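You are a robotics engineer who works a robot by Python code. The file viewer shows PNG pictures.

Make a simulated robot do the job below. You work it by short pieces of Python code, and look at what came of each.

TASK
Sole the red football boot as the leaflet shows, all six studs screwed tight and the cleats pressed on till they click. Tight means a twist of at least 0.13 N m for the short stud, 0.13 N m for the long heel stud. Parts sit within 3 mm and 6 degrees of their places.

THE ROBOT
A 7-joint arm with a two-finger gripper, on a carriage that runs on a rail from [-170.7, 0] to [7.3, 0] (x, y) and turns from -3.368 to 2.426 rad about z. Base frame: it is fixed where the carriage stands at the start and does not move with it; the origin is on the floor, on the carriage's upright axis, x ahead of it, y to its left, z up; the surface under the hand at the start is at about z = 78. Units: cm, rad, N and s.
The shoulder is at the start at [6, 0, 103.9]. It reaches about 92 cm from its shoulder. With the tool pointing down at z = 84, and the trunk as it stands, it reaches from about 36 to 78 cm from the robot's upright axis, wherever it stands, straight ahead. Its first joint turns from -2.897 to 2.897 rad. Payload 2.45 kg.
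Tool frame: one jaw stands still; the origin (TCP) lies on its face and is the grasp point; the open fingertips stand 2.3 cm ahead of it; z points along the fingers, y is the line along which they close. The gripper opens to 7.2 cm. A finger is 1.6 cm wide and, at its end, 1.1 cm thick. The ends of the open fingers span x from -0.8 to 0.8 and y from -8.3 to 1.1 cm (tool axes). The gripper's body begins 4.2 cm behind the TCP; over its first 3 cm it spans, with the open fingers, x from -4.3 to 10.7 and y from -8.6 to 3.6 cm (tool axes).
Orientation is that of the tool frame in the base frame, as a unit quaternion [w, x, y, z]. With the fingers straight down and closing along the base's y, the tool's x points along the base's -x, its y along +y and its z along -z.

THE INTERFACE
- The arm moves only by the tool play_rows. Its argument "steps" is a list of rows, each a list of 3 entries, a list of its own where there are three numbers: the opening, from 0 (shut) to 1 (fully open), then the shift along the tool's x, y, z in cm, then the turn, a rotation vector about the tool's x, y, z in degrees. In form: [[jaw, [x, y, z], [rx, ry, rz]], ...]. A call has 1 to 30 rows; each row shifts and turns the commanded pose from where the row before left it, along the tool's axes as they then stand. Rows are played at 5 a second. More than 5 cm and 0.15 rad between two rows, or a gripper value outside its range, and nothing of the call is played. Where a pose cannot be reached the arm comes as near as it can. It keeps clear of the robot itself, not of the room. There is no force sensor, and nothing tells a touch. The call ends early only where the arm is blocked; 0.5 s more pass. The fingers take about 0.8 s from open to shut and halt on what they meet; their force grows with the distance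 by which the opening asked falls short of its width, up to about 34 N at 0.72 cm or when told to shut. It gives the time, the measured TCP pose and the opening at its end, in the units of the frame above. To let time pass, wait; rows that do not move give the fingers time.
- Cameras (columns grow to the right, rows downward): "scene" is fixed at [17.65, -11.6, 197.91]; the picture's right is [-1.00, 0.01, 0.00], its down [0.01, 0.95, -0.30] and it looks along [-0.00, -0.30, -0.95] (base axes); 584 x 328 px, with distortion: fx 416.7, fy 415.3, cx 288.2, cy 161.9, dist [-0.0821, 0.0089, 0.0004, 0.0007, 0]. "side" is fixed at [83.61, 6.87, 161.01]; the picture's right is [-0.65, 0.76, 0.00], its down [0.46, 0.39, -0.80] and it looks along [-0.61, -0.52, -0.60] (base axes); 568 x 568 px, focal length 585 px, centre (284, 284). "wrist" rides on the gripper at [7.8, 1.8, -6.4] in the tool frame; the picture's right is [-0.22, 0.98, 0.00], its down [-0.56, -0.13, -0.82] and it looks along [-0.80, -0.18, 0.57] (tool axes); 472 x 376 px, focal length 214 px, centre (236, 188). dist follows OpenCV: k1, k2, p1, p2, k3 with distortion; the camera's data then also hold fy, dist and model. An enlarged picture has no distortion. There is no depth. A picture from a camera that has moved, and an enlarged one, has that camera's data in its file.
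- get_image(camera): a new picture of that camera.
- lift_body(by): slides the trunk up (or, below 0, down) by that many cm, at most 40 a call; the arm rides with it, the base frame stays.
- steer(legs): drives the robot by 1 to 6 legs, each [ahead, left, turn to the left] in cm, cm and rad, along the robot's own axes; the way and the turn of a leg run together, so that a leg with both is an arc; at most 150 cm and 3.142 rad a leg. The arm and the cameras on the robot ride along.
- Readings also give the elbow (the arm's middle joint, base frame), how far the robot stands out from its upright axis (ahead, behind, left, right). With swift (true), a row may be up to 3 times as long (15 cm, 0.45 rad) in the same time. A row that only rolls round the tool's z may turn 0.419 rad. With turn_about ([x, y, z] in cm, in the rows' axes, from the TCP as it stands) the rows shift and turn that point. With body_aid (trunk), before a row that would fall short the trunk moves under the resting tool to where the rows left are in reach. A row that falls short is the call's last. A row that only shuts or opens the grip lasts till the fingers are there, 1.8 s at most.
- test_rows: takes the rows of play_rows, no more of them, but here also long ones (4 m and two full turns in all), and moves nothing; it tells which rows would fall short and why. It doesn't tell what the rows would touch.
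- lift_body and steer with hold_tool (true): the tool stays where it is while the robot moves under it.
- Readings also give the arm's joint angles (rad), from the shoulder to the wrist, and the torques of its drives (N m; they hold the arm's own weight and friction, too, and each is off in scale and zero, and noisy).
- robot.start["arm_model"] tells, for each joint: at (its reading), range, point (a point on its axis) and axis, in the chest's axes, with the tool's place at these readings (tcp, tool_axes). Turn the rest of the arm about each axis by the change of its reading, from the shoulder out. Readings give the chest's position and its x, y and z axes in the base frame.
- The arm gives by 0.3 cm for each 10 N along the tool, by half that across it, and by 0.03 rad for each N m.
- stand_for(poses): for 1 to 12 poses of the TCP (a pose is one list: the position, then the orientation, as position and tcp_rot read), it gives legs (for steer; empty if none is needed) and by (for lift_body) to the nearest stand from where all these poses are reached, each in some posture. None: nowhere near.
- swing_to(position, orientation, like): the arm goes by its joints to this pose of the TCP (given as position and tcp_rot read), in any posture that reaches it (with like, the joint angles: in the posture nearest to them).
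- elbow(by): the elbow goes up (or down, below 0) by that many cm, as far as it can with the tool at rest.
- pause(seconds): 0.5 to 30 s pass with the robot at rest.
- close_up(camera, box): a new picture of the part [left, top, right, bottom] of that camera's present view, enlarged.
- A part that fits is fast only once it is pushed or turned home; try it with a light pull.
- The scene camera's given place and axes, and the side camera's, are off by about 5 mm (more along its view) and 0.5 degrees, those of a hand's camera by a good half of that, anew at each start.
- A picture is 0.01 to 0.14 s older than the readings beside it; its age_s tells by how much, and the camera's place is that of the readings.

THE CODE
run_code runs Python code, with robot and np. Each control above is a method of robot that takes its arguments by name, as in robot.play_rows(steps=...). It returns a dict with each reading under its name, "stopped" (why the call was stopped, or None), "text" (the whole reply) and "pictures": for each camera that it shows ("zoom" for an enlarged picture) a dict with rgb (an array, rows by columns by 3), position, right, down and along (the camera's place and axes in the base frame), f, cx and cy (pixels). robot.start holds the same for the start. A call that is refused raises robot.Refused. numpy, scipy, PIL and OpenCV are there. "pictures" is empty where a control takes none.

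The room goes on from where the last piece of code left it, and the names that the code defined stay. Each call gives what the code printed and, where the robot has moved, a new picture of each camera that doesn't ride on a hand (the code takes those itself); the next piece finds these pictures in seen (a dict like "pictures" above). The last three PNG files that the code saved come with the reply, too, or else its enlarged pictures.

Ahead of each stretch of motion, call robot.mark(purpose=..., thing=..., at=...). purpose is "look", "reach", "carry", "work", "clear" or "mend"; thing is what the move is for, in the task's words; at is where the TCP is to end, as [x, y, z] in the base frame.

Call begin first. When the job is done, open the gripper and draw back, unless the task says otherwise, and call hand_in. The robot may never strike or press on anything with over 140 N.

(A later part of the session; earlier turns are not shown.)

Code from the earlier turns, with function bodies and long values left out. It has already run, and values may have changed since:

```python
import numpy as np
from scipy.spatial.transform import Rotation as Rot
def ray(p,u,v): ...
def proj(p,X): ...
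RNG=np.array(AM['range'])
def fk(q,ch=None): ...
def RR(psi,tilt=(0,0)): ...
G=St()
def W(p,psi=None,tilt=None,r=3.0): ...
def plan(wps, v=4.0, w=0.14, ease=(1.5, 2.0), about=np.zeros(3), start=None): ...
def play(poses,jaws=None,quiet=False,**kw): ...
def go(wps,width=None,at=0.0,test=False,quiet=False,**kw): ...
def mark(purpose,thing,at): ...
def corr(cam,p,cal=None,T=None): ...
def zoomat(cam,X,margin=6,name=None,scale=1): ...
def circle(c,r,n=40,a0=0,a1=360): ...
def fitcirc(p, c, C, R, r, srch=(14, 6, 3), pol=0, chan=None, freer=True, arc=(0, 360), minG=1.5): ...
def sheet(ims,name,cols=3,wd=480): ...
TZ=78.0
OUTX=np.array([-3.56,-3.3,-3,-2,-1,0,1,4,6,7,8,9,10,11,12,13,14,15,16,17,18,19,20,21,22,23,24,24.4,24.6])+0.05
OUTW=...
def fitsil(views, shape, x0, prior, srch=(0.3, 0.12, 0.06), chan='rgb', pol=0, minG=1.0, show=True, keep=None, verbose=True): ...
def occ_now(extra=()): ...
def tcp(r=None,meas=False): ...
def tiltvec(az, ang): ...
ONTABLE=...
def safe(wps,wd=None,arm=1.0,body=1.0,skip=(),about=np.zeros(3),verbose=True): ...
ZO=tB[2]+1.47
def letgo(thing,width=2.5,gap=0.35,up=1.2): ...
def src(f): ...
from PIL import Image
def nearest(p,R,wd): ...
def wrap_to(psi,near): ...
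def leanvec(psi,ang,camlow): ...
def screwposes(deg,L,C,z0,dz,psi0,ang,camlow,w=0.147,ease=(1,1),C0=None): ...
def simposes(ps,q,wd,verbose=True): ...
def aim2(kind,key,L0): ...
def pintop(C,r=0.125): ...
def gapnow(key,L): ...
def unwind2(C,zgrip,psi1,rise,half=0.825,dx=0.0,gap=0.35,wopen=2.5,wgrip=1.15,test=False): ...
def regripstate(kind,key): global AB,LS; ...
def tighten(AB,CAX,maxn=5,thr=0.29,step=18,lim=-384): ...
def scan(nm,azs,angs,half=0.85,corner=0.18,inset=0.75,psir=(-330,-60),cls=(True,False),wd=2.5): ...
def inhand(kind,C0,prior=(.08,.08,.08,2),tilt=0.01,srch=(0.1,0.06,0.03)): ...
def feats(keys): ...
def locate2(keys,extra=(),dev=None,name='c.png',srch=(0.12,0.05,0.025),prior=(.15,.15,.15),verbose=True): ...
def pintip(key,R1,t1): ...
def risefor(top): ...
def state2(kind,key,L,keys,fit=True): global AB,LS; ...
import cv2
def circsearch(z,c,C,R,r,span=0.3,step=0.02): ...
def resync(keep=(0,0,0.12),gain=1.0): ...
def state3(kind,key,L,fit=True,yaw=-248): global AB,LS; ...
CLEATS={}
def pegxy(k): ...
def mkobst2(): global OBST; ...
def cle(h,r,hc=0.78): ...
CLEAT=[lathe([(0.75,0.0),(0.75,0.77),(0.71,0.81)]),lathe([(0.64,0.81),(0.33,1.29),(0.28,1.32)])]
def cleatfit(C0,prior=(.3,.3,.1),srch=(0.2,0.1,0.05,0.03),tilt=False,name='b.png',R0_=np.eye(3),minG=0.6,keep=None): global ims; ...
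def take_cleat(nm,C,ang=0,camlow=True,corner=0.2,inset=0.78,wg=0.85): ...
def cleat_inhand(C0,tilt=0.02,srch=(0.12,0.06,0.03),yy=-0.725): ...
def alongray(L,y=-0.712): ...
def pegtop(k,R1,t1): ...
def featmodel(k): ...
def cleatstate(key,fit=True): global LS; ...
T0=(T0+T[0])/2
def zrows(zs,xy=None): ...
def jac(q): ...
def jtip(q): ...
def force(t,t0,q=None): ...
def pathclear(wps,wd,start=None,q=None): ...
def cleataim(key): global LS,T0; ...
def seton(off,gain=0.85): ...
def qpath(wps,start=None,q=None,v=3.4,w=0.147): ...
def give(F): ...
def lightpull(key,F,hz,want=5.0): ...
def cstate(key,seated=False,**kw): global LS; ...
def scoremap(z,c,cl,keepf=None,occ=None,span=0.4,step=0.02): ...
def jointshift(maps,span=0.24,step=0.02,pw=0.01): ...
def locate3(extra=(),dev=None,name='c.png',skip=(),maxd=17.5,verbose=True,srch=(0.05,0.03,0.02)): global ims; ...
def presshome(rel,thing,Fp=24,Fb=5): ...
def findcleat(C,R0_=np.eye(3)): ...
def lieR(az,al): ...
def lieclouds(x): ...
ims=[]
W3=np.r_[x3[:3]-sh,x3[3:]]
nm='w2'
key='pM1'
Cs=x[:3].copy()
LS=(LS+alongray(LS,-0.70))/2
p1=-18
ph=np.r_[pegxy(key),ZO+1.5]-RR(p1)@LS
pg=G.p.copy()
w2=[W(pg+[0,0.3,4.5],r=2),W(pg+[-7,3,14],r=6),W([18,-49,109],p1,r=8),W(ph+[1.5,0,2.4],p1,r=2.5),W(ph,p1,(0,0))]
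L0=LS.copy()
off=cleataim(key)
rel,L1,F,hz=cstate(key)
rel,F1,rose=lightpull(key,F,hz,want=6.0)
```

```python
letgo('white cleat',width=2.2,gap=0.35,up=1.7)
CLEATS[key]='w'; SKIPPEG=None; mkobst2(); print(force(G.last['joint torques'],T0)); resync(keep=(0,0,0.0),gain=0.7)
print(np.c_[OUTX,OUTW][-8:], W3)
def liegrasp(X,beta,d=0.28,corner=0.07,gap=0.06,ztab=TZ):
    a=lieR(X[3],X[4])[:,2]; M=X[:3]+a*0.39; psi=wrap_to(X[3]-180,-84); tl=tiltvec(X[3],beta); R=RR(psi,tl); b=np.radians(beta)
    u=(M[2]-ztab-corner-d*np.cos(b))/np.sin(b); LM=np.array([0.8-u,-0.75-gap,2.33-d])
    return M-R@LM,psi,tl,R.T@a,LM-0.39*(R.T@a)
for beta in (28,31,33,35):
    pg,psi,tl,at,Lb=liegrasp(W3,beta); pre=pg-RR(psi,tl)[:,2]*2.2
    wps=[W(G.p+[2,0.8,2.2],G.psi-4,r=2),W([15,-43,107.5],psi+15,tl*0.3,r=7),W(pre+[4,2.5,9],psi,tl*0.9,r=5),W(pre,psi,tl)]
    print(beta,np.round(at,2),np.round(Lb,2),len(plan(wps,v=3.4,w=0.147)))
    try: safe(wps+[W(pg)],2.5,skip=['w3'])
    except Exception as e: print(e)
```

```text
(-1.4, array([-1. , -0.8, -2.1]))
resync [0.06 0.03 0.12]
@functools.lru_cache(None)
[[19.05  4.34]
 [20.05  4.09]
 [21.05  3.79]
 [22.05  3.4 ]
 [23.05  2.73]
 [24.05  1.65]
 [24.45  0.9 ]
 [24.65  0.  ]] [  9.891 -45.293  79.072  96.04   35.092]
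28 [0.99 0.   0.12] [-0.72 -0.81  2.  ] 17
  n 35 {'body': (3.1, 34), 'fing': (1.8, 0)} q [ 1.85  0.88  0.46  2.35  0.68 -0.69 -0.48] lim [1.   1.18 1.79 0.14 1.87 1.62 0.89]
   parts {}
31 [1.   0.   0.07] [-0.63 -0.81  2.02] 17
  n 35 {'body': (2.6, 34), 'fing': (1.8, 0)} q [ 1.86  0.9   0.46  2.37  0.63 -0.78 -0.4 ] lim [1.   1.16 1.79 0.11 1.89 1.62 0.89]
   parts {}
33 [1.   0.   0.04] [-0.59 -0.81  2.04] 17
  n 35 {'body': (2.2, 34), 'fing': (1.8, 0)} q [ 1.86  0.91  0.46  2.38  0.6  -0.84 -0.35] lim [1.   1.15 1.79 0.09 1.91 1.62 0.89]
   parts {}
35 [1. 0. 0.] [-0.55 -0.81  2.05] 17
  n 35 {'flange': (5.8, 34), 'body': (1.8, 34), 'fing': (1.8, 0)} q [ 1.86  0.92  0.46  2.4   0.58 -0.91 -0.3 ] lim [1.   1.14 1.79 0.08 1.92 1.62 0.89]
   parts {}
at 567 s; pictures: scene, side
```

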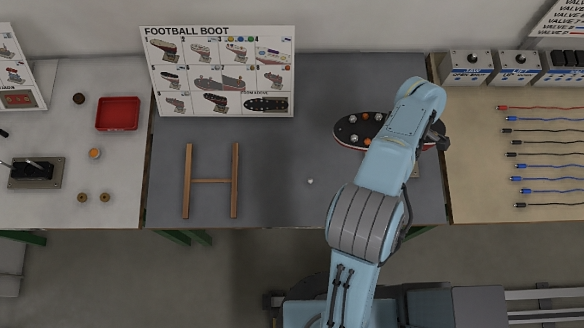

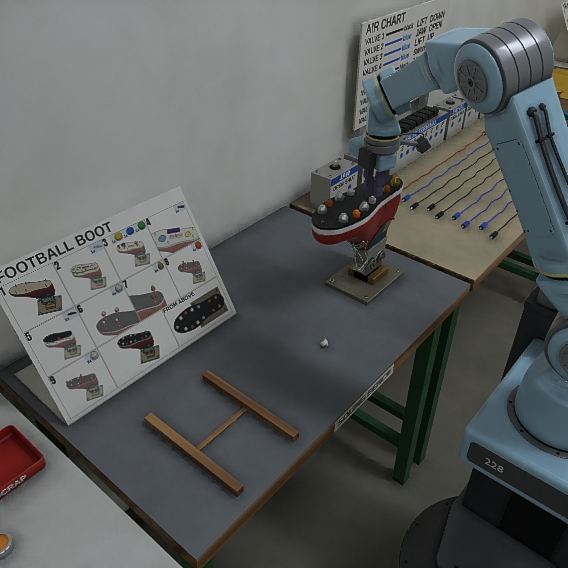

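```python
BETA=32; key='pT'
pg,psi,tl,at,Lb=liegrasp(W3,BETA); pre=pg-RR(psi,tl)[:,2]*2.2
wps=[W(G.p+[2,0.8,2.2],G.psi-4,r=2),W([15,-43,107.5],psi+15,tl*0.3,r=7),W(pre+[4,2.5,9],psi,tl*0.9,r=5),W(pre,psi,tl)]
Q=qpath(wps+[W(pg)],v=3.2); print(np.round(Q[::3],2)); qg=Q[-1]
ps=go(wps+[W(pg)],test=True,v=3.2,w=0.147)
Lb0=Lb+[0,0.11,0]; TH=90+np.degrees(np.arcsin(at[2])); print(TH)
SKIPPEG=key; mkobst2()
for az in (0,15,30,45):
    t1=tiltvec(az,TH); R1=RR(az,t1); ph=np.r_[pegxy(key),ZO+1.5]-R1@Lb0; u=np.array([np.cos(np.radians(az)),np.sin(np.radians(az)),0])
    w2=[W(pg-RR(psi,tl)[:,2]*2+[0,0,1],r=1.5),W(pg+[5,0,11],psi+25,tiltvec(75,35),r=5),W(ph+u*6+[0,0,2.5],az,t1,r=4),W(ph,az,t1)]
    ps=plan(w2,v=3.2,w=0.147,start=(pg,psi,tl)); print(az,len(ps),np.round(R1@at,3))
    q2,ok=simposes(plan(w2,v=1.5,w=0.07,start=(pg,psi,tl))+[(ph-[0,0,1.2],az,t1)],qg,1.4); print('   elbow',np.round(fk(q2)[2][3]))
SKIPPEG=None; mkobst2()
```

```text
[[ 1.48  0.49 -0.56  1.7  -0.04  1.21 -2.16]
 [ 1.3   0.4  -0.63  1.79 -0.04  1.18 -1.83]
 [ 1.01  0.33 -0.71  1.93  0.03  1.03 -1.28]
 [ 0.74  0.32 -0.78  2.09  0.19  0.74 -0.74]
 [ 1.13  0.36 -0.25  2.36  0.87  0.06 -0.85]
 [ 1.77  0.66  0.46  2.46  0.7  -0.63 -0.4 ]
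 [ 1.84  0.88  0.44  2.39  0.59 -0.8  -0.34]]
18 every row is in reach
93.09197018536341
0 22 [0. 0. 1.]
  n 45 {'flange': (5.7, 44), 'body': (2.8, 0), 'fing': (0.1, 44)} q [ 1.03  0.89 -0.3   1.72  2.6  -1.97 -3.09] lim [ 1.02  1.17  2.12  0.14  0.16  0.81 -0.12] err 0.0 dq 0.2
   elbow [ 22. -30. 127.]
15 23 [0. 0. 1.]
  n 46 {'flange': (5.4, 45), 'body': (2.8, 0), 'fing': (0.1, 45)} q [ 0.97  0.82 -0.34  1.92  2.28 -1.73 -3.07] lim [ 1.02  1.18  2.12  0.14  0.47  1.07 -0.1 ] err 0.0 dq 0.15
   elbow [ 23. -27. 129.]
30 23 [ 0. -0.  1.]
  n 47 {'flange': (5.3, 46), 'body': (2.8, 0), 'fing': (0.1, 46)} q [ 0.91  0.77 -0.41  2.11  1.94 -1.55 -2.95] lim [1.02 1.18 2.12 0.14 0.81 1.26 0.  ] err 0.0 dq 0.11
   elbow [ 24. -25. 131.]
45 24 [ 0. -0.  1.]
  n 48 {'flange': (5.0, 47), 'body': (2.8, 0), 'fing': (0.1, 47)} q [ 0.89  0.74 -0.48  2.27  1.57 -1.49 -2.74] lim [1.02 1.18 2.08 0.14 1.18 1.34 0.21] err 0.0 dq 0.09
   elbow [ 24. -24. 132.]
at 567 s; pictures: scene, side
```

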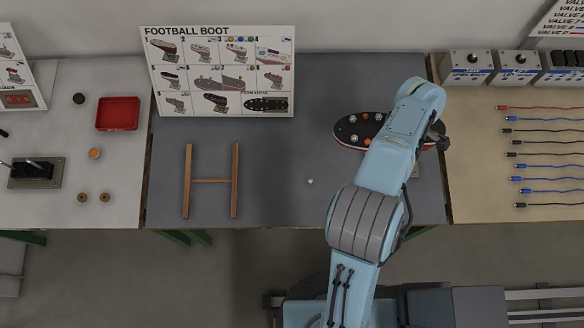

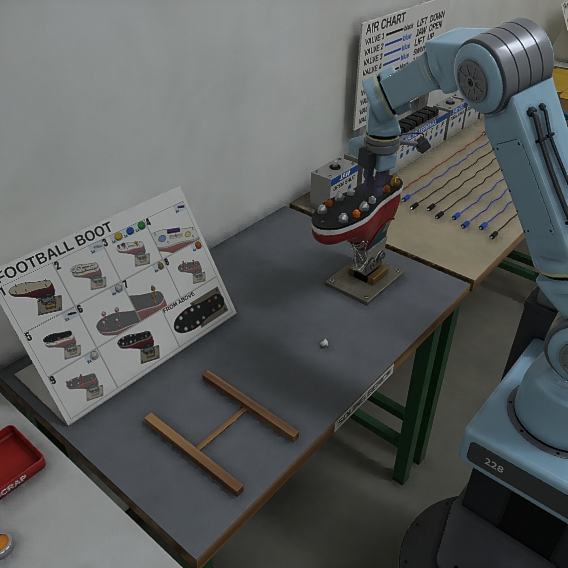

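```python
BETA=33.5
pg,psi,tl,at,Lb=liegrasp(W3,BETA,gap=0.4); pre=pg-RR(psi,tl)[:,2]*2.0
cands=[]
for v2,f in (([4,2.5,9],0.9),([5,0.5,9],0.65),([6,-0.5,8],0.6),([5,0,7],0.7)):
    wps=[W(G.p+[2,0.8,2.2],G.psi-4,r=2),W([16,-44,107.5],psi+15,tl*0.2,r=7),W(pre+v2,psi,tl*f,r=5),W(pre,psi,tl)]
    Q=qpath(wps,v=3.2); print(v2,f,len(Q),np.round(Q[:,3].max(),2),np.round(np.abs(np.diff(Q,axis=0)).max(0),2),pathclear(wps,2.5)); cands.append(wps)
print(RNG[3])
```

```text
[4, 2.5, 9] 0.9 20 2.47 [0.48 0.11 0.58 0.1  0.26 0.36 0.28] (np.float64(7.6), np.float64(3.8))
[5, 0.5, 9] 0.65 20 2.43 [0.4  0.11 0.48 0.08 0.23 0.32 0.22] (np.float64(7.6), np.float64(3.8))
[6, -0.5, 8] 0.6 20 2.43 [0.37 0.1  0.43 0.07 0.24 0.34 0.19] (np.float64(7.6), np.float64(3.8))
[5, 0, 7] 0.7 20 2.43 [0.36 0.11 0.44 0.07 0.23 0.3  0.22] (np.float64(7.6), np.float64(3.8))
[0.035 2.566]
at 567 s; pictures: none, as the robot has not moved
```

```python
wps=cands[3]; safe(wps,2.5,skip=['w3'],arm=1.5,body=1.5)
mark('reach','white cleat',pg); go(wps,width=2.5,v=2.7,w=0.147,ease=(1.5,3))
dv=tcp(meas=True)[0]-G.p; print(dv)
def findlying(X0,name='b.png',prior=(.15,.15,.06,6,1.5),span=0.5):
    global ims
    cl=lieclouds(X0); P=np.vstack(cl)
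    z=zoomat('wrist',np.vstack([P[::3]+d for d in ([.4,.4,0],[-.4,-.4,0],[.4,-.4,0],[-.4,.4,0])]),10); c=corr('wrist',z); X1=X0.copy()
    if span:
        S,a,Xm=scoremap(z,c,cl,None,occ_now(),span=span); i,j=np.unravel_index(S.argmax(),S.shape)
        o,r_=ray(c,*(proj(c,Xm)[0]+[a[i],a[j]])); r_=r_/np.linalg.norm(r_); X1[:3]+=o+r_*((Xm-o)@r_)-Xm
    ims=[]; x=fitsil([(z,c,occ_now())],lieclouds,X1,prior,srch=(0.1,0.05,0.03),minG=0.6); sheet(ims,name,cols=1,wd=600); return x
X0=W3.copy(); X0[:3]-=dv; x3=findlying(X0); print(x3-X0)
Image.fromarray(robot.get_image(camera='wrist')['pictures']['wrist']['rgb']).resize((944,752)).save('a.png')
```

```text
n 34 {'body': (3.8, 33), 'fing': (1.8, 0)} q [ 1.89  0.87  0.52  2.43  0.65 -0.87 -0.37] lim [0.97 1.19 1.8  0.13 1.82 1.62 0.89]
   parts {}
t 571.7 pos [ 10.65 -42.57  82.04] err [-0.1  -0.09 -0.08] rot err [ 0.07 -0.02  0.07] w 2.47 stopped None
   q [1.88, 0.866, 0.497, 2.433, 0.625, -0.86, -0.351] tq [0.51, -19.68, 2.64, -2.0, -0.26, -0.57, 0.01] elbow [-2.54, -32.37, 127.44] chest [-0.06, -0.05, 103.93]
[-0.117 -0.033 -0.064]
  fit [ 10.05  -45.341  79.011  95.395  35.128] med 0.19 [(38, 42)]
[ 0.043 -0.081 -0.125 -0.645  0.036]
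at 572 s; pictures: scene, side, b.png, a.png
```

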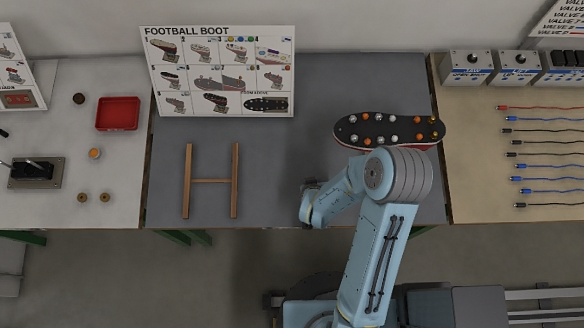

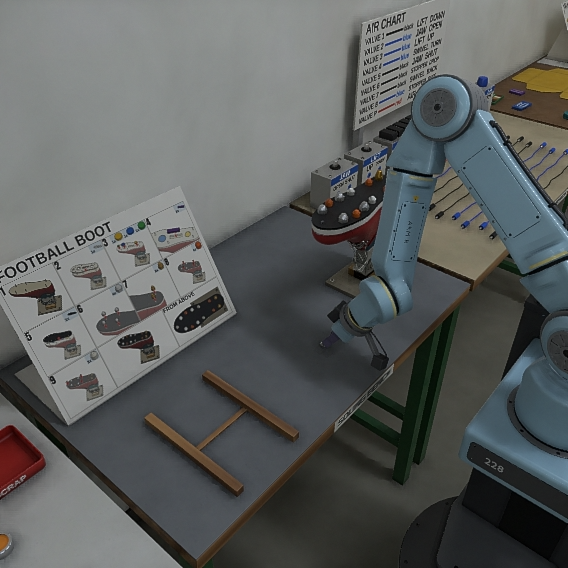

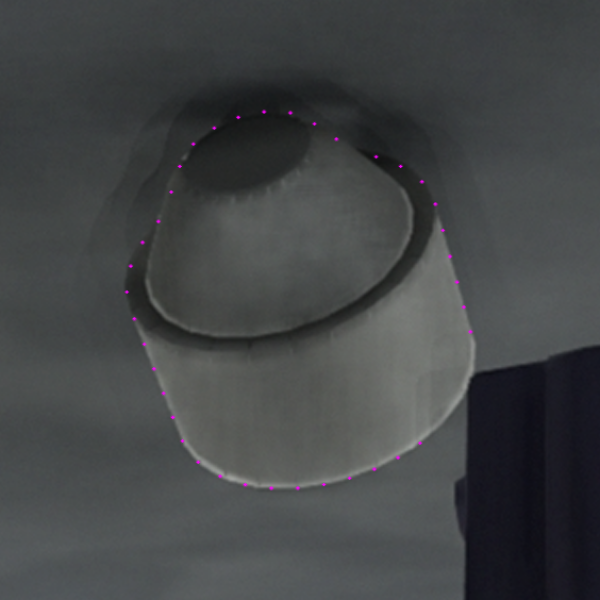

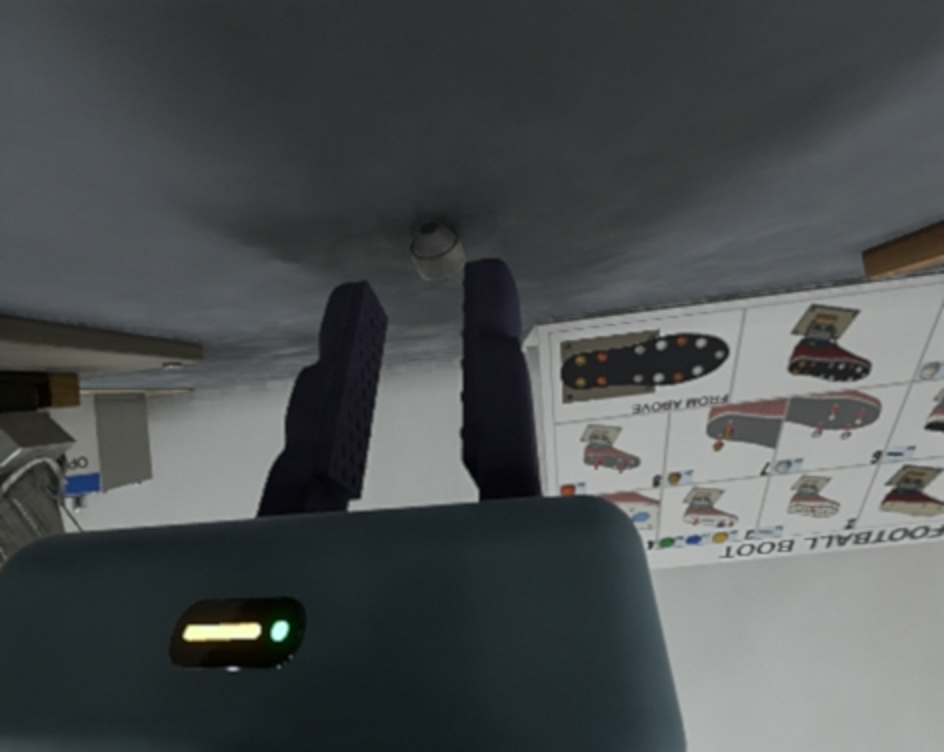

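```python
ztab=np.vstack(lieclouds(x3))[:,2].min(); print(ztab)
pg,psi,tl,at,Lb=liegrasp(x3,BETA,gap=0.25,ztab=ztab,corner=0.08,d=0.29); print(Lb,at,psi,G.psi)
w_=[W(pg-RR(psi,tl)[:,2]*0.9,psi,tl,r=0.4),W(pg,psi,tl)]; safe(w_,2.5,skip=['w3']); go(w_,v=0.7)
X0=x3.copy(); x3b=findlying(X0,span=0.25,prior=(.1,.1,.06,3,1.0)); print(x3b-X0)
p,R=tcp(); print('base in tool',R.T@(x3b[:3]-p),'axis',R.T@lieR(*x3b[3:])[:,2],'corner height',(p+R@[0.8,0,2.33])[2]-np.vstack(lieclouds(x3b))[:,2].min(),tcp(meas=True)[0]-G.p)
zs=zoomat('side',np.vstack(lieclouds(W3))[::9],12); Image.fromarray(zs['rgb']).resize((800,800)).save('a.png')
```

```text
77.95404338120318
[-0.514 -1.     2.029] [1.    0.    0.028] -84.60474746513506 -83.9597179840383
  n 2 {'flange': (5.9, 1), 'body': (2.1, 1)} q [ 1.86  0.92  0.48  2.38  0.64 -0.87 -0.35] lim [1.   1.14 2.08 0.16 2.22 1.99 2.65]
   parts {}
t 573.1 pos [ 10.98 -43.77  80.4 ] err [ 0.08 -0.07 -0.02] rot err [-0.   -0.09  0.22] w 2.47 stopped None
   q [1.861, 0.915, 0.476, 2.381, 0.623, -0.862, -0.351] tq [0.55, -19.69, 3.24, -2.03, -0.35, -0.73, 0.04] elbow [-2.12, -33.29, 125.75] chest [-0.06, -0.04, 103.93]
  fit [ 10.036 -45.327  78.931  94.385  32.939] med 0.18 [(34, 42)]
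[-0.014  0.013 -0.079 -1.011 -2.189]
base in tool [-0.458 -1.019  2.084] axis [ 1.     0.017 -0.009] corner height 0.1504577413194994 [-0.095 -0.063 -0.033]
at 573 s; pictures: scene, side, b.png, a.png
```

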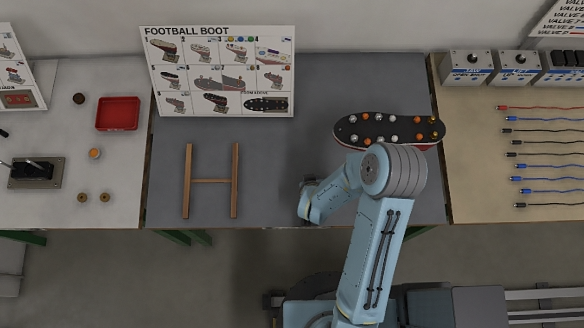

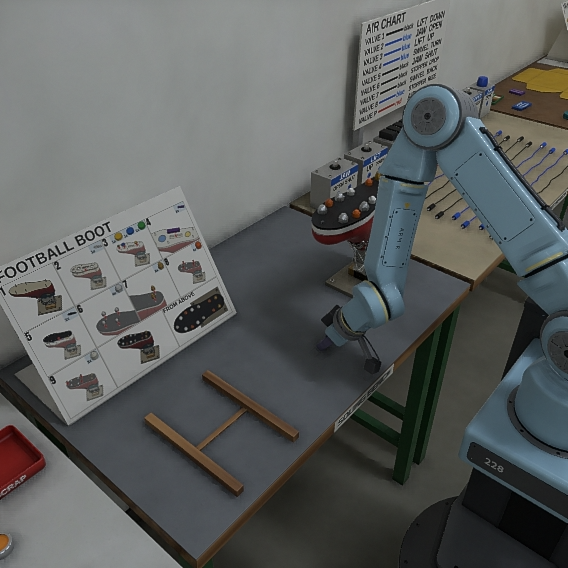

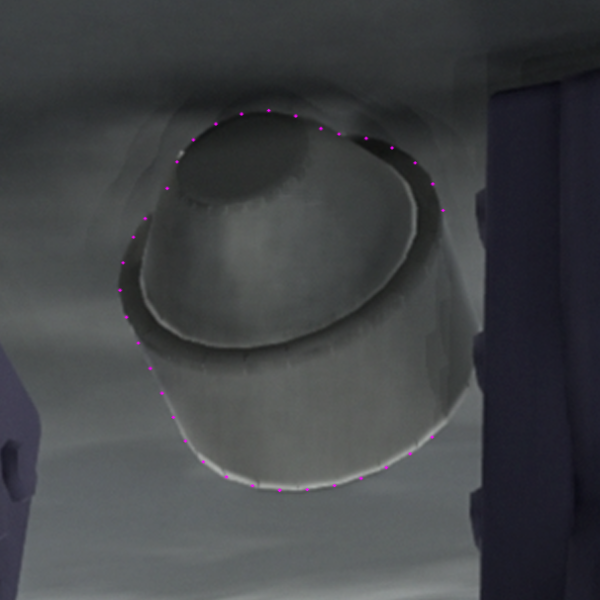

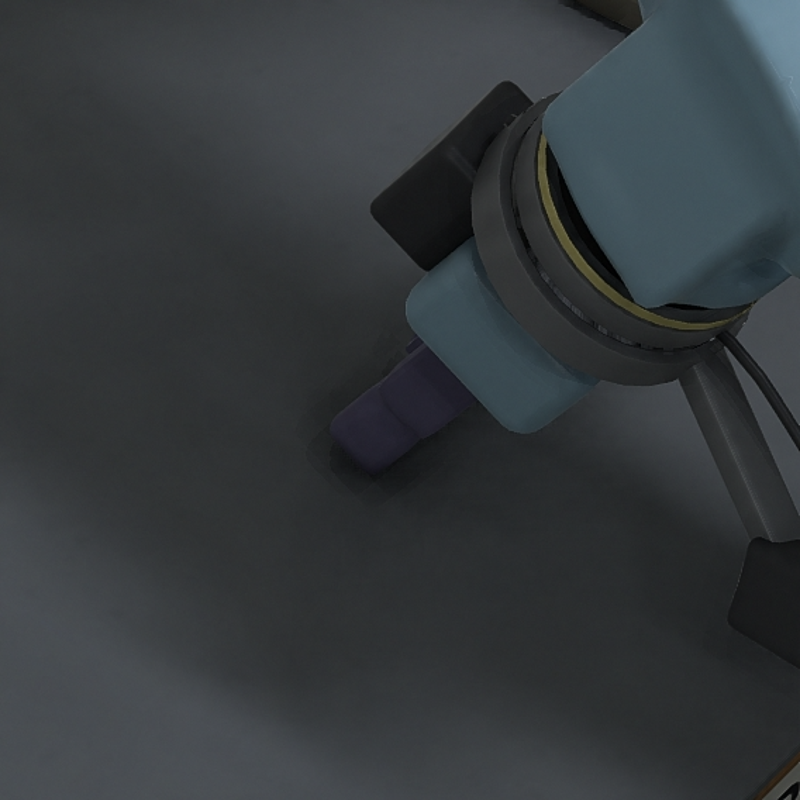

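```python
R=RR(G.psi,G.tilt); p1=G.p+R@[0.09,-0.22,0.045]
r=play([(G.p+(p1-G.p)*0.6,G.psi,G.tilt.copy()),(p1,G.psi,G.tilt.copy()),(p1,G.psi,G.tilt.copy())],[G.jaw,G.jaw,0.7/7.2]); ONTABLE.pop('w3',None)
def heldcleat(L0,a0,name='b.png',prior=(.08,.05,.08,.04,.04),srch=(0.1,0.05,0.03)):
    # base L and axis a of the cleat in the tool's axes
    global ims
    p,R=tcp(); Ra=Rot.align_vectors([a0],[[0,0,1]])[0].as_matrix()
    sh=lambda x:[(c_@(Ra@Rot.from_rotvec([x[3],x[4],0]).as_matrix()).T+x[:3])@R.T+p for c_ in CLEAT]
    x0=np.r_[L0,0,0]; z=zoomat('wrist',np.vstack(sh(x0))[::3],30); ims=[]
    x=fitsil([(z,corr('wrist',z),occ_now())],sh,x0,prior,srch=srch,minG=0.6); sheet(ims,name,cols=1,wd=600)
    a=Ra@Rot.from_rotvec([x[3],x[4],0]).as_matrix()@[0,0,1]; print('L',x[:3],'a',a); return x[:3],a
LW,AW=heldcleat(np.array([-0.55,-0.70,2.04]),np.array([1,0,0.02]))
```

```text
t 574.2 pos [ 10.51 -43.74  80.45] err [-0.17 -0.06  0.12] rot err [-0.16  0.01  0.02] w 1.34 stopped None
   q [1.864, 0.918, 0.475, 2.384, 0.621, -0.876, -0.34] tq [1.16, -18.44, 3.03, -1.41, -0.2, -0.42, 0.02] elbow [-2.26, -33.59, 126.01] chest [-0.06, -0.03, 103.93]
  fit [-0.675 -0.705  2.07   0.005  0.014] med 0.2 [(15, 42)]
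L [-0.675 -0.705  2.07 ] a [ 1.    -0.005  0.006]
at 574 s; pictures: scene, side, b.png
```

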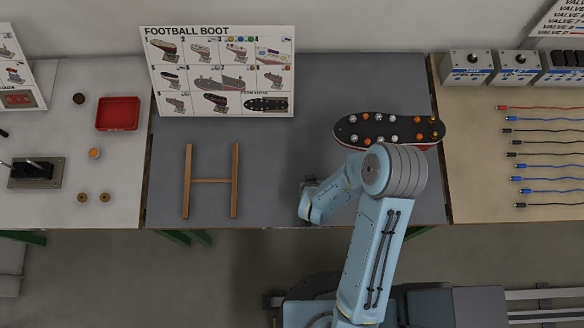

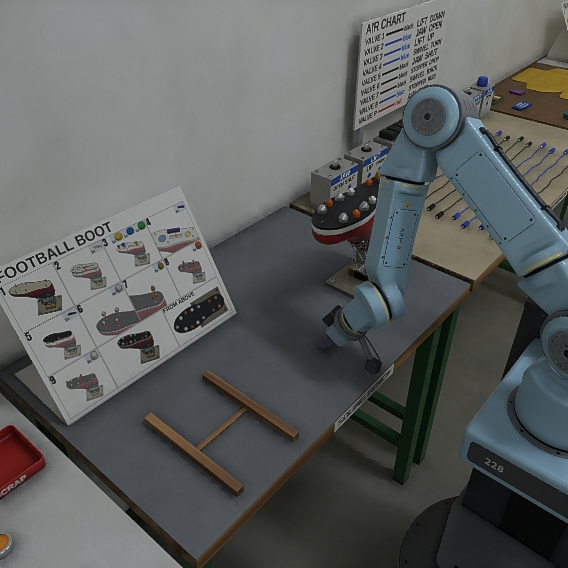

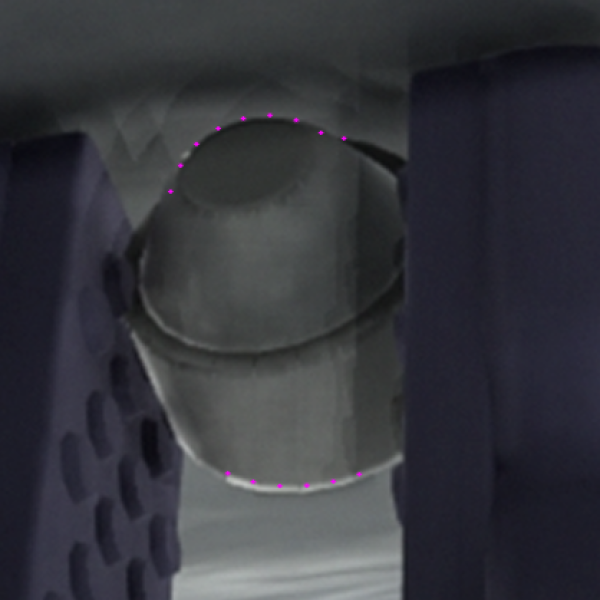

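```python
key='pT'; SKIPPEG=key; mkobst2()
AZ=44; TH=91.3; t1=tiltvec(AZ,TH); R1=RR(AZ,t1); LW=np.array([-0.65,-0.69,2.05]); ph=np.r_[pegxy(key),ZO+1.5]-R1@LW; u=np.array([np.cos(np.radians(AZ)),np.sin(np.radians(AZ)),0]); pg=G.p.copy()
w2=[W(pg+[0.2,0.3,2.2],r=1.5),W(pg+[5.5,-1.5,11],G.psi+25,tiltvec(72,34),r=5),W(ph+u*5+[0.8,-0.8,2.8],AZ-4,tiltvec(AZ,TH-3),r=4),W(ph,AZ,t1)]
q=safe(w2,arm=1.5,body=1.5); Q=qpath(w2,v=3.2); print(len(Q),np.round(np.abs(np.diff(Q,axis=0)).max(0),2))
ps=go(w2,test=True,v=3.2,w=0.14,ease=(2,3))
```

```text
n 39 {'flange': (5.2, 38), 'body': (3.4, 0), 'fing': (1.3, 38)} q [ 0.94  0.68 -0.41  2.26  1.59 -1.5  -2.82] lim [1.   1.19 2.08 0.16 1.16 1.36 0.14]
   parts {}
24 [0.15 0.1  0.11 0.03 0.15 0.09 0.22]
24 every row is in reach
at 574 s; pictures: scene, side
```

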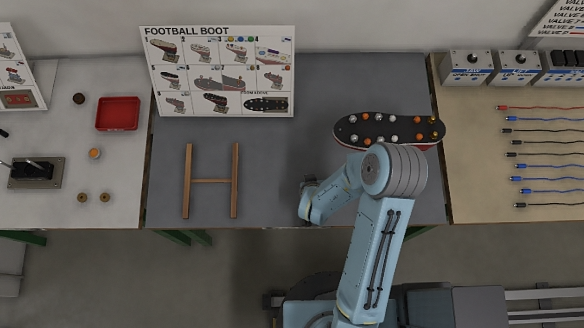

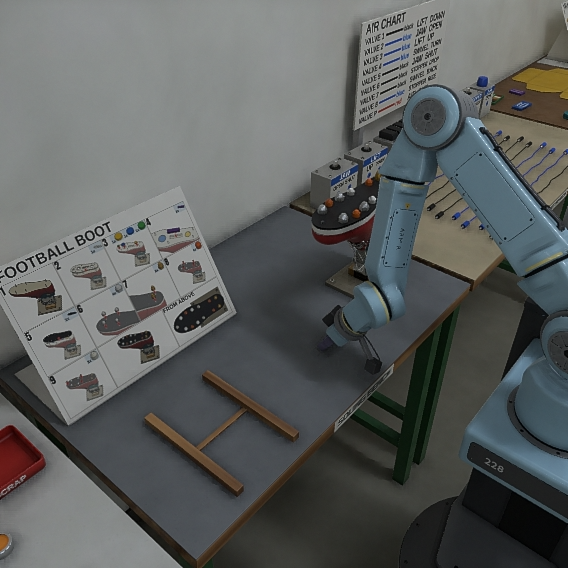

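```python
AZ=47; t1=tiltvec(AZ,TH); R1=RR(AZ,t1); ph=np.r_[pegxy(key),ZO+1.6]-R1@LW; u=np.array([np.cos(np.radians(AZ)),np.sin(np.radians(AZ)),0])
w2=[W(pg+[0.2,0.3,2.2],r=1.5),W(pg+[5.5,-1.5,11],G.psi+25,tiltvec(72,34),r=5),W(ph+u*4.5+[1,-1,2.8],AZ-4,tiltvec(AZ,TH-3),r=4),W(ph,AZ,t1)]
q=safe(w2,arm=1.5,body=1.5)
mark('carry','white cleat',ph-[0,0,1.4]); go(w2,v=3.2,w=0.14,ease=(2,3))
T0=np.array(G.last['joint torques'])
Image.fromarray(robot.get_image(camera='wrist')['pictures']['wrist']['rgb']).resize((944,752)).save('a.png')
LW,AW=heldcleat(LW,np.array([1,0,0.02]))
HB=[(LW+[0,-0.75,-0.75],LW+[1.3,0.75,0.75])]
R1,t1_=locate3(HB); p,R=tcp(); print('off',p+R@LW-pegtop(key,R1,t1_)+[0,0,0.5],'axis',R@AW)
```

```text
n 39 {'flange': (5.2, 38), 'body': (3.4, 0), 'fing': (1.4, 38)} q [ 0.94  0.67 -0.43  2.29  1.52 -1.49 -2.78] lim [1.   1.19 2.08 0.16 1.25 1.37 0.18]
   parts {}
t 579.7 pos [  4.55 -49.45 104.41] err [0.07 0.03 0.07] rot err [-0.12  0.15  0.08] w 1.34 stopped None
   q [0.941, 0.665, -0.422, 2.292, 1.517, -1.499, -2.78] tq [0.57, -18.98, -3.16, -4.47, -0.03, -1.0, 0.29] elbow [21.15, -23.17, 133.47] chest [-0.05, -0.04, 103.85]
  fit [-0.57  -0.68   1.931 -0.001  0.003] med 0.18 [(15, 41)]
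L [-0.57  -0.68   1.931] a [1.    0.001 0.017]
   {'toeFar': array([0.005, 0.012]), 'toeNear': array([0.018, 0.004]), 'pF1': array([-0.014,  0.006])}
  feats ['toeFar', 'toeNear', 'pF1'] res [0.5 1.  0.7] shift [ 0.016 -0.028 -0.067] dev [0.   0.04 0.08]
off [0.061 0.126 1.759] axis [0.004 0.007 1.   ]
at 580 s; pictures: scene, side, a.png, b.png, c.png
```

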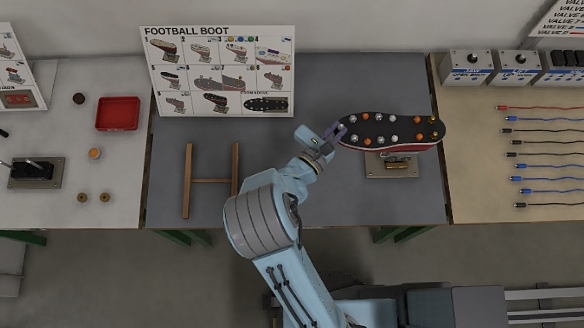

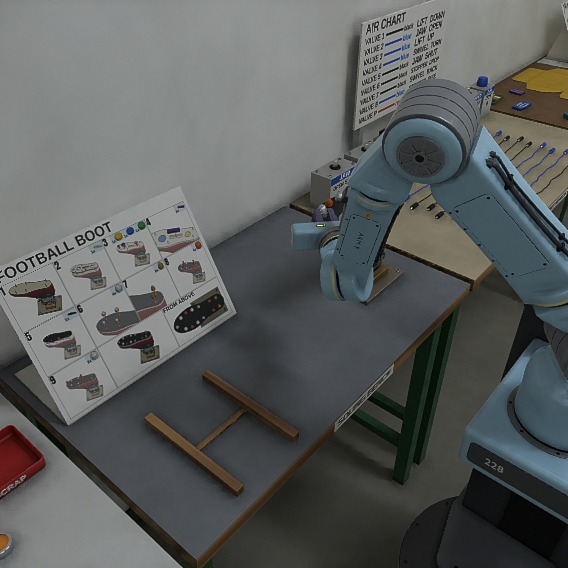

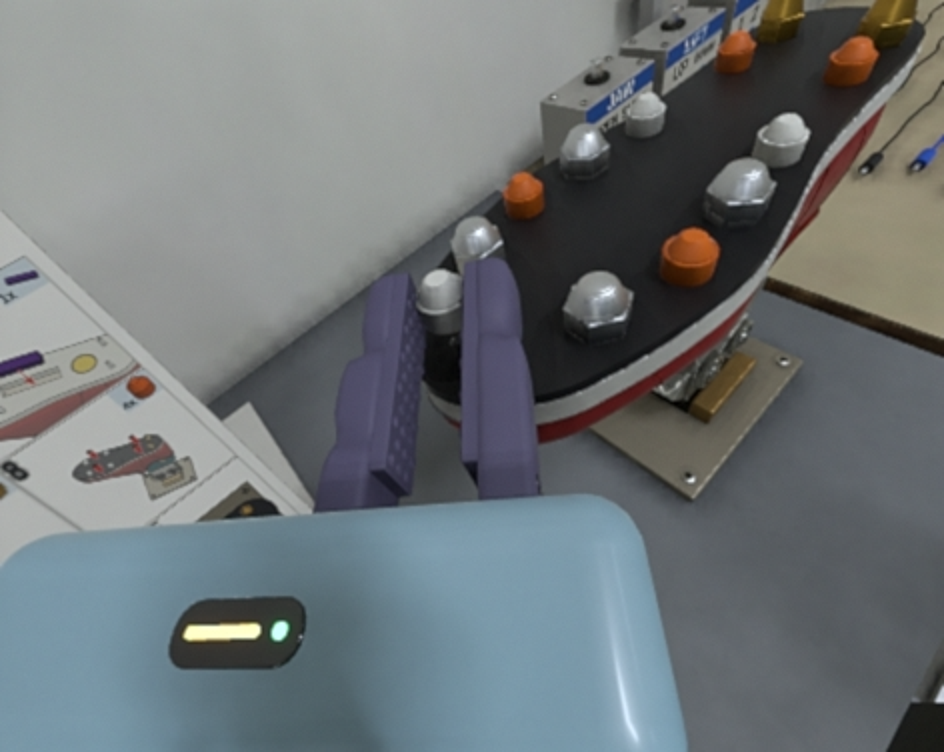

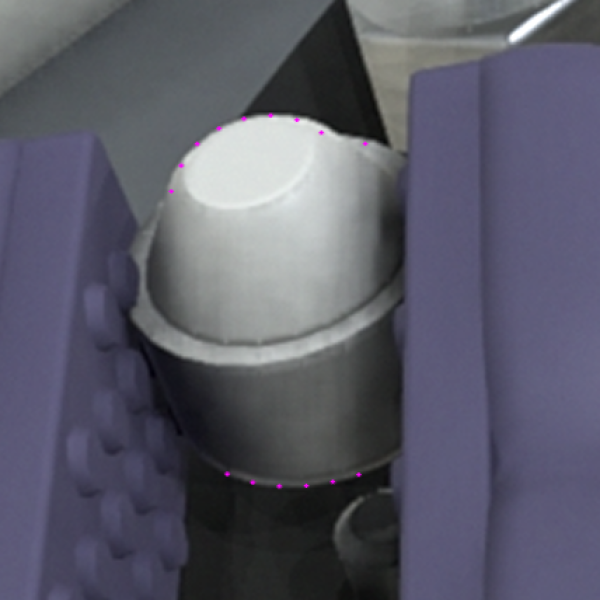

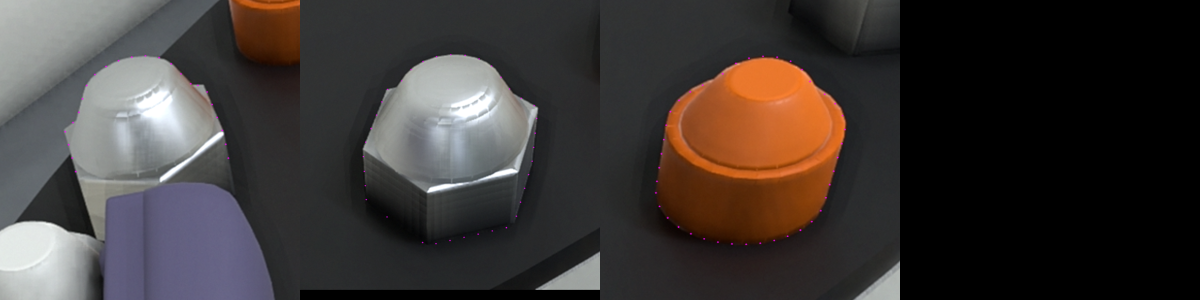

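```python
p,R=tcp(); S=p+R@LW
zsn=zoomat('scene',np.array([[-4,-56,102],[6,-47,104],[-4,-47,102],[6,-56,104]]),3); csn=corr('scene',zsn); ims=[]
sh_=[]
for k in ('toeFar','toeNear','pF1','pF2'):
    cl,X=featmodel(k); C=t1_+R1@X
    x=fitsil([(zsn,csn)],lambda x:[a+x[:3] for a in cl],C,[.2,.2,.005],srch=(0.25,0.12,0.08),minG=0.8); sh_.append(x-C)
print(np.round(sh_,3)); shm=np.median(sh_,0)
c2=dict(csn); c2['position']=csn['position']-shm
big=cv2.resize(zsn['rgb'],None,fx=2,fy=2,interpolation=cv2.INTER_CUBIC)
for Lx,col in ((np.array([-0.57,-0.68,1.931]),(255,0,0)),(np.array([-0.675,-0.705,2.07]),(0,255,0))):
    for u_,v_ in proj(c2,circle(p+R@Lx+[0,0,1.3],0.28,10)[0]): cv2.circle(big,(int(u_*2),int(v_*2)),1,col,-1)
cu=proj(c2,S+[0,0,0.7])[0]*2; Image.fromarray(big[int(cu[1])-110:int(cu[1])+110,int(cu[0])-110:int(cu[0])+110]).resize((880,880),Image.BICUBIC).save('a.png'); sheet(ims,'c.png',cols=4,wd=300)
zz=zoomat('wrist',(np.vstack(CLEAT)+S)[::3],30); cc=corr('wrist',zz)
for h,r_,arc in ((1.3,0.2725,(0,360)),(0.8,0.641,(-30,130))):
    f=fitcirc(zz,cc,S+[0,0,h],np.eye(3),r_,[6,4,3],0,freer=True,minG=0.8,arc=arc); cam=cc['position']; Pt=cam+(f[0]-cam)*r_/f[1]; print(h,f[1:],'->',R.T@(Pt-[0,0,h]-p), 'unscaled',R.T@(f[0]-[0,0,h]-p))
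```

```text
fit [  0.285 -54.076 102.065] med 0.24 [(31, 31)]
  fit [  0.253 -48.885 102.071] med 0.35 [(33, 33)]
  fit [ -2.975 -48.092 102.077] med 0.21 [(40, 40)]
  fit [ -2.95  -54.882 102.069] med 0.23 [(40, 40)]
[[-0.032  0.03   0.   ]
 [-0.056  0.022 -0.   ]
 [-0.058  0.012 -0.   ]
 [-0.044  0.021 -0.   ]]
1.3 (np.float64(0.30407839688534094), 0.24236638567233265, 48) -> [ 0.168 -0.416  1.082] unscaled [-0.57  -0.674  1.943]
0.8 (np.float64(0.6412493970057325), 0.15460211539073204, 48) -> [-0.567 -0.673  1.929] unscaled [-0.57  -0.674  1.932]
at 580 s; pictures: a.png, c.png
```

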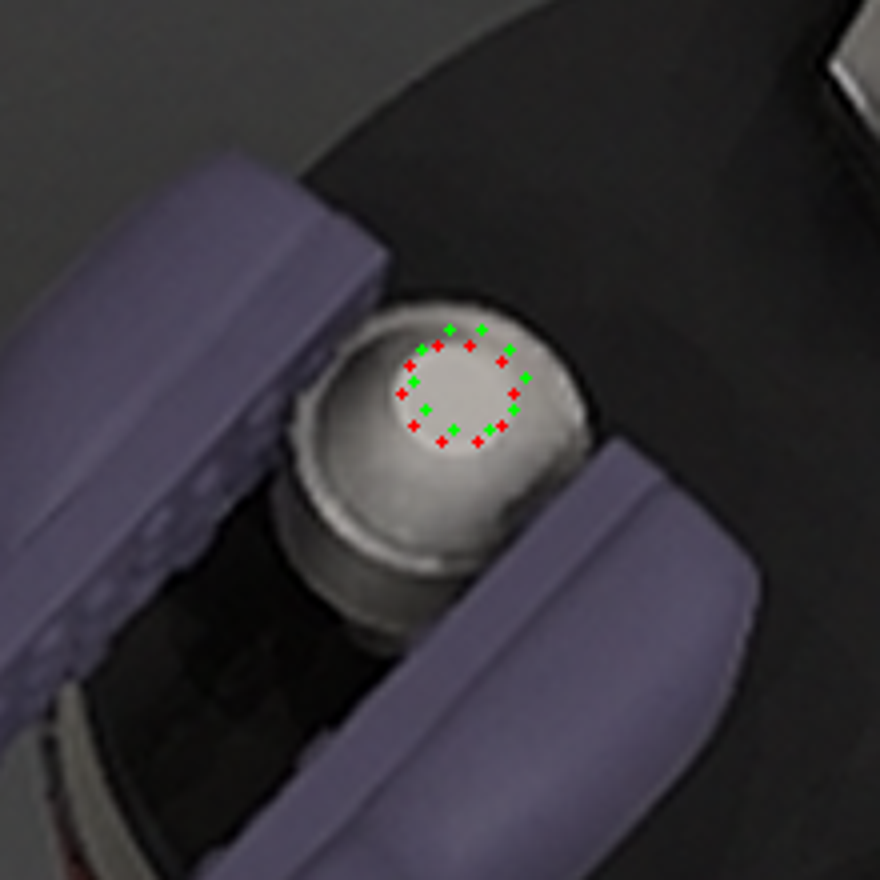

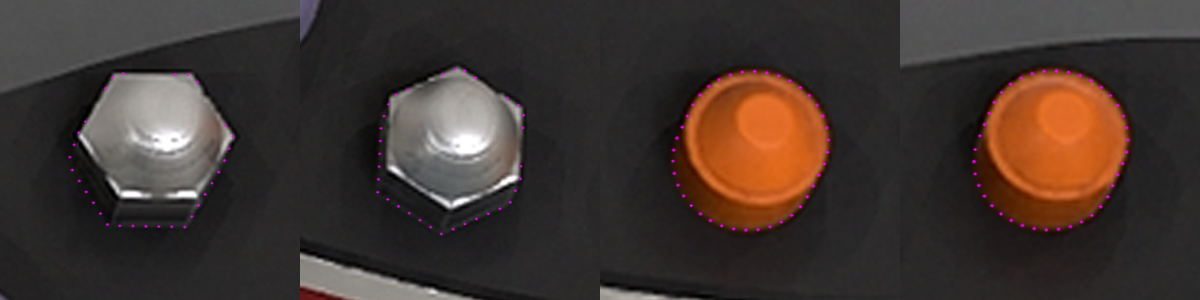

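```python
LW=np.array([-0.57,-0.676,1.93]); HB=[(LW+[0,-0.75,-0.75],LW+[1.3,0.75,0.75])]
def wstate():
    p,R=tcp(); R1,t1=locate3(HB,skip=['pT'],verbose=False); s=pegtop('pT',R1,t1)-[0,0,0.5]; off=p+R@LW-s
    F=force(G.last['joint torques'],T0); print('  cleat-seat',off,'finger edge',np.round((p+R@[-0.8,0,1.0]-s)[2],2),'F',F); return off,s
off=np.array([0.061,0.122,1.759]); p0=G.p.copy()
go([W(p0-[off[0]*0.85,off[1]*0.85,0.7],r=0.2),W(p0-[off[0]*0.85,off[1]*0.85,1.08])],v=0.5,quiet=True)
off,s=wstate()
```

```text
feats ['toeFar', 'toeNear', 'midNear', 'pF1'] res [0.5 1.4 0.4 1.6] shift [ 0.032 -0.028  0.047] dev [-0.03  0.03 -0.04]
  cleat-seat [-0.011  0.031  0.561] finger edge 0.31 F (-0.0, array([0.2, 0.3, 0.1]))
at 581 s; pictures: scene, side, c.png
```

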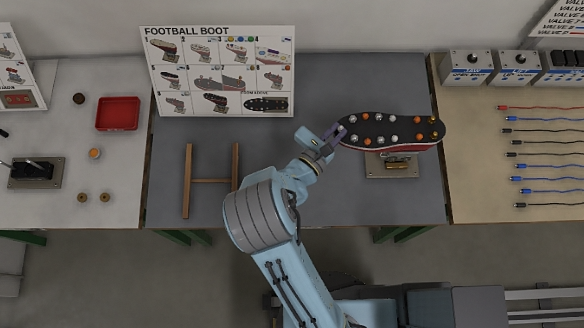

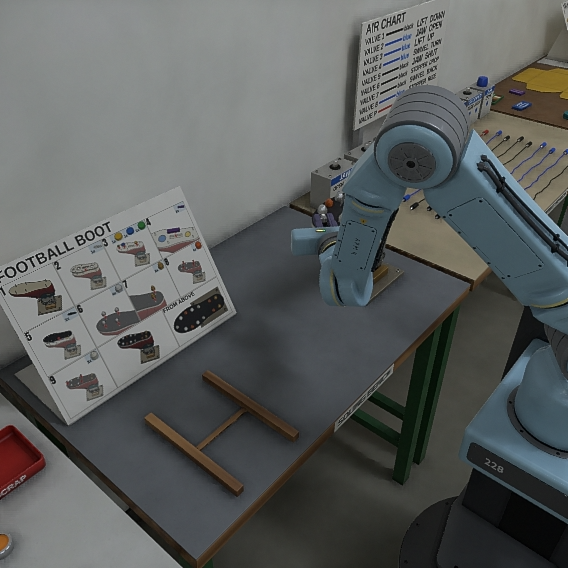

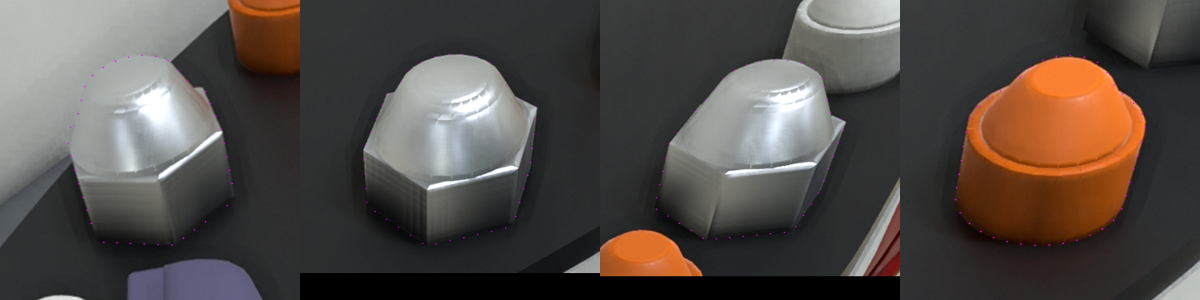

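```python
go([W(G.p-[-0.005,0.02,0.32])],v=0.17,quiet=True)
off,s=wstate(); L2,A2=heldcleat(LW,AW,prior=(.03,.03,.03,.03,.03))
```

```text
feats ['toeFar', 'toeNear', 'midNear', 'pF1', 'pF2'] res [0.5 1.1 0.8 1.7 0.7] shift [ 0.065 -0.013  0.021] dev [-0.07  0.01 -0.02]
  cleat-seat [-0.038 -0.004  0.261] finger edge 0.01 F (-0.2, array([-0.4,  0.1, -0.2]))
  fit [-0.564 -0.681  1.927  0.001 -0.001] med 0.09 [(16, 41)]
L [-0.564 -0.681  1.927] a [1.    0.    0.018]
at 582 s; pictures: scene, side, c.png, b.png
```

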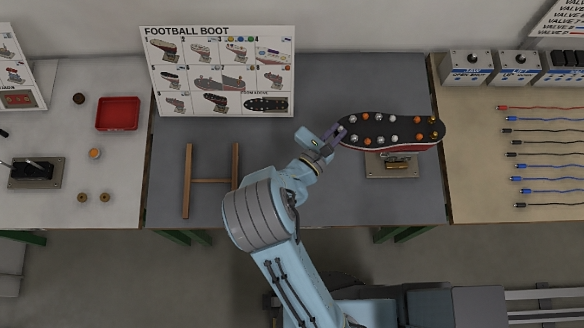

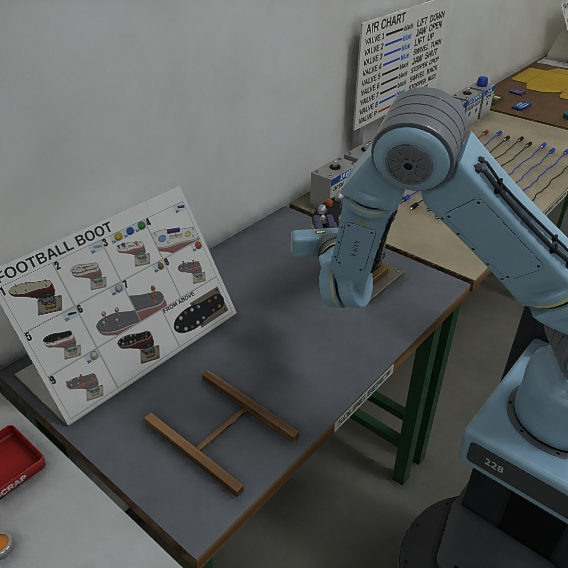

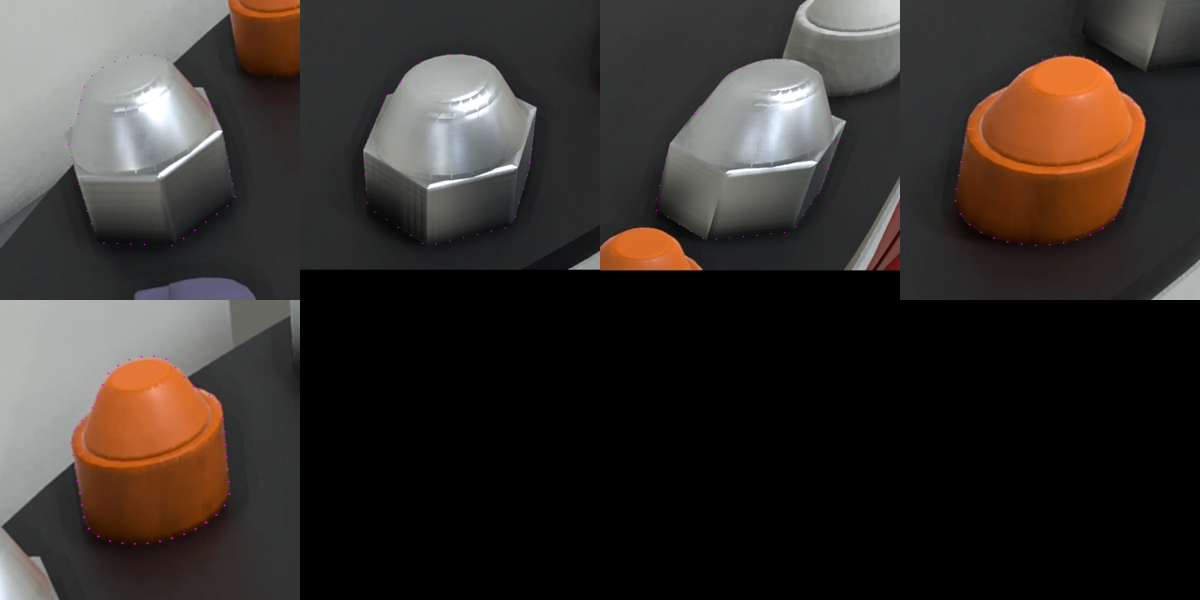

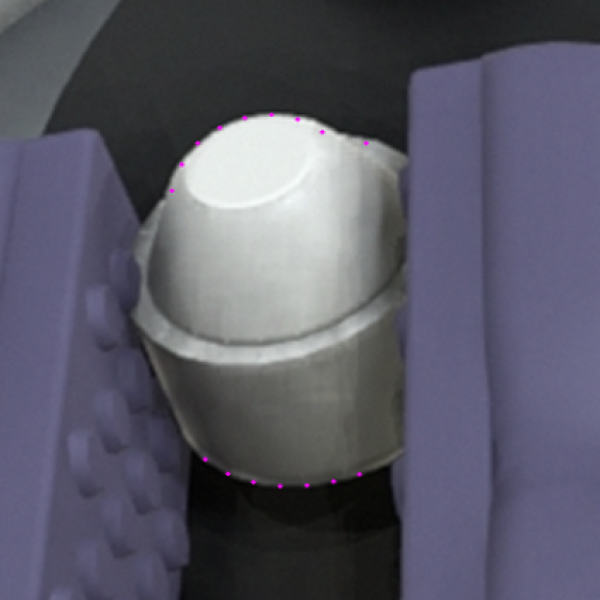

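```python
R=RR(G.psi,G.tilt); p0=G.p.copy(); tl=G.tilt.copy()
pa=p0+R@[0,0.25,0]+[0,0,0.03]; pb=p0+R@[0,0.25,0.2]+[0,0,0.24]
mark('work','white cleat',pb)
r=play([(p0+R@[0,0.04,0],G.psi,tl),(pa,G.psi,tl),(pa,G.psi,tl),(pb,G.psi,tl)],[2.1/7.2]*4,quiet=True)
p,R=tcp(); R1,t1=locate3(HB,skip=['pT'],verbose=False); s=pegtop('pT',R1,t1)-[0,0,0.5]
x=cleatfit(s+[0,0,0.03],prior=(.06,.06,.1),tilt=0.05,srch=(0.12,0.06,0.03)); print('cleat-seat',x[:3]-s,np.degrees(x[3:]),'seat in tool',R.T@(s-p))
```

```text
feats ['toeFar', 'toeNear', 'midNear', 'pF1', 'pF2'] res [0.4 1.3 0.6 1.7 0.5] shift [ 0.093 -0.002  0.117] dev [-0.11 -0.01 -0.12]
  fit [  3.689 -51.484 102.422  -0.047   0.02 ] med 0.12 [(29, 40)]
cleat-seat [ 0.023 -0.01   0.17 ] [-2.679  1.149] seat in tool [-0.975 -0.966  1.665]
at 583 s; pictures: scene, side, c.png, b.png
```

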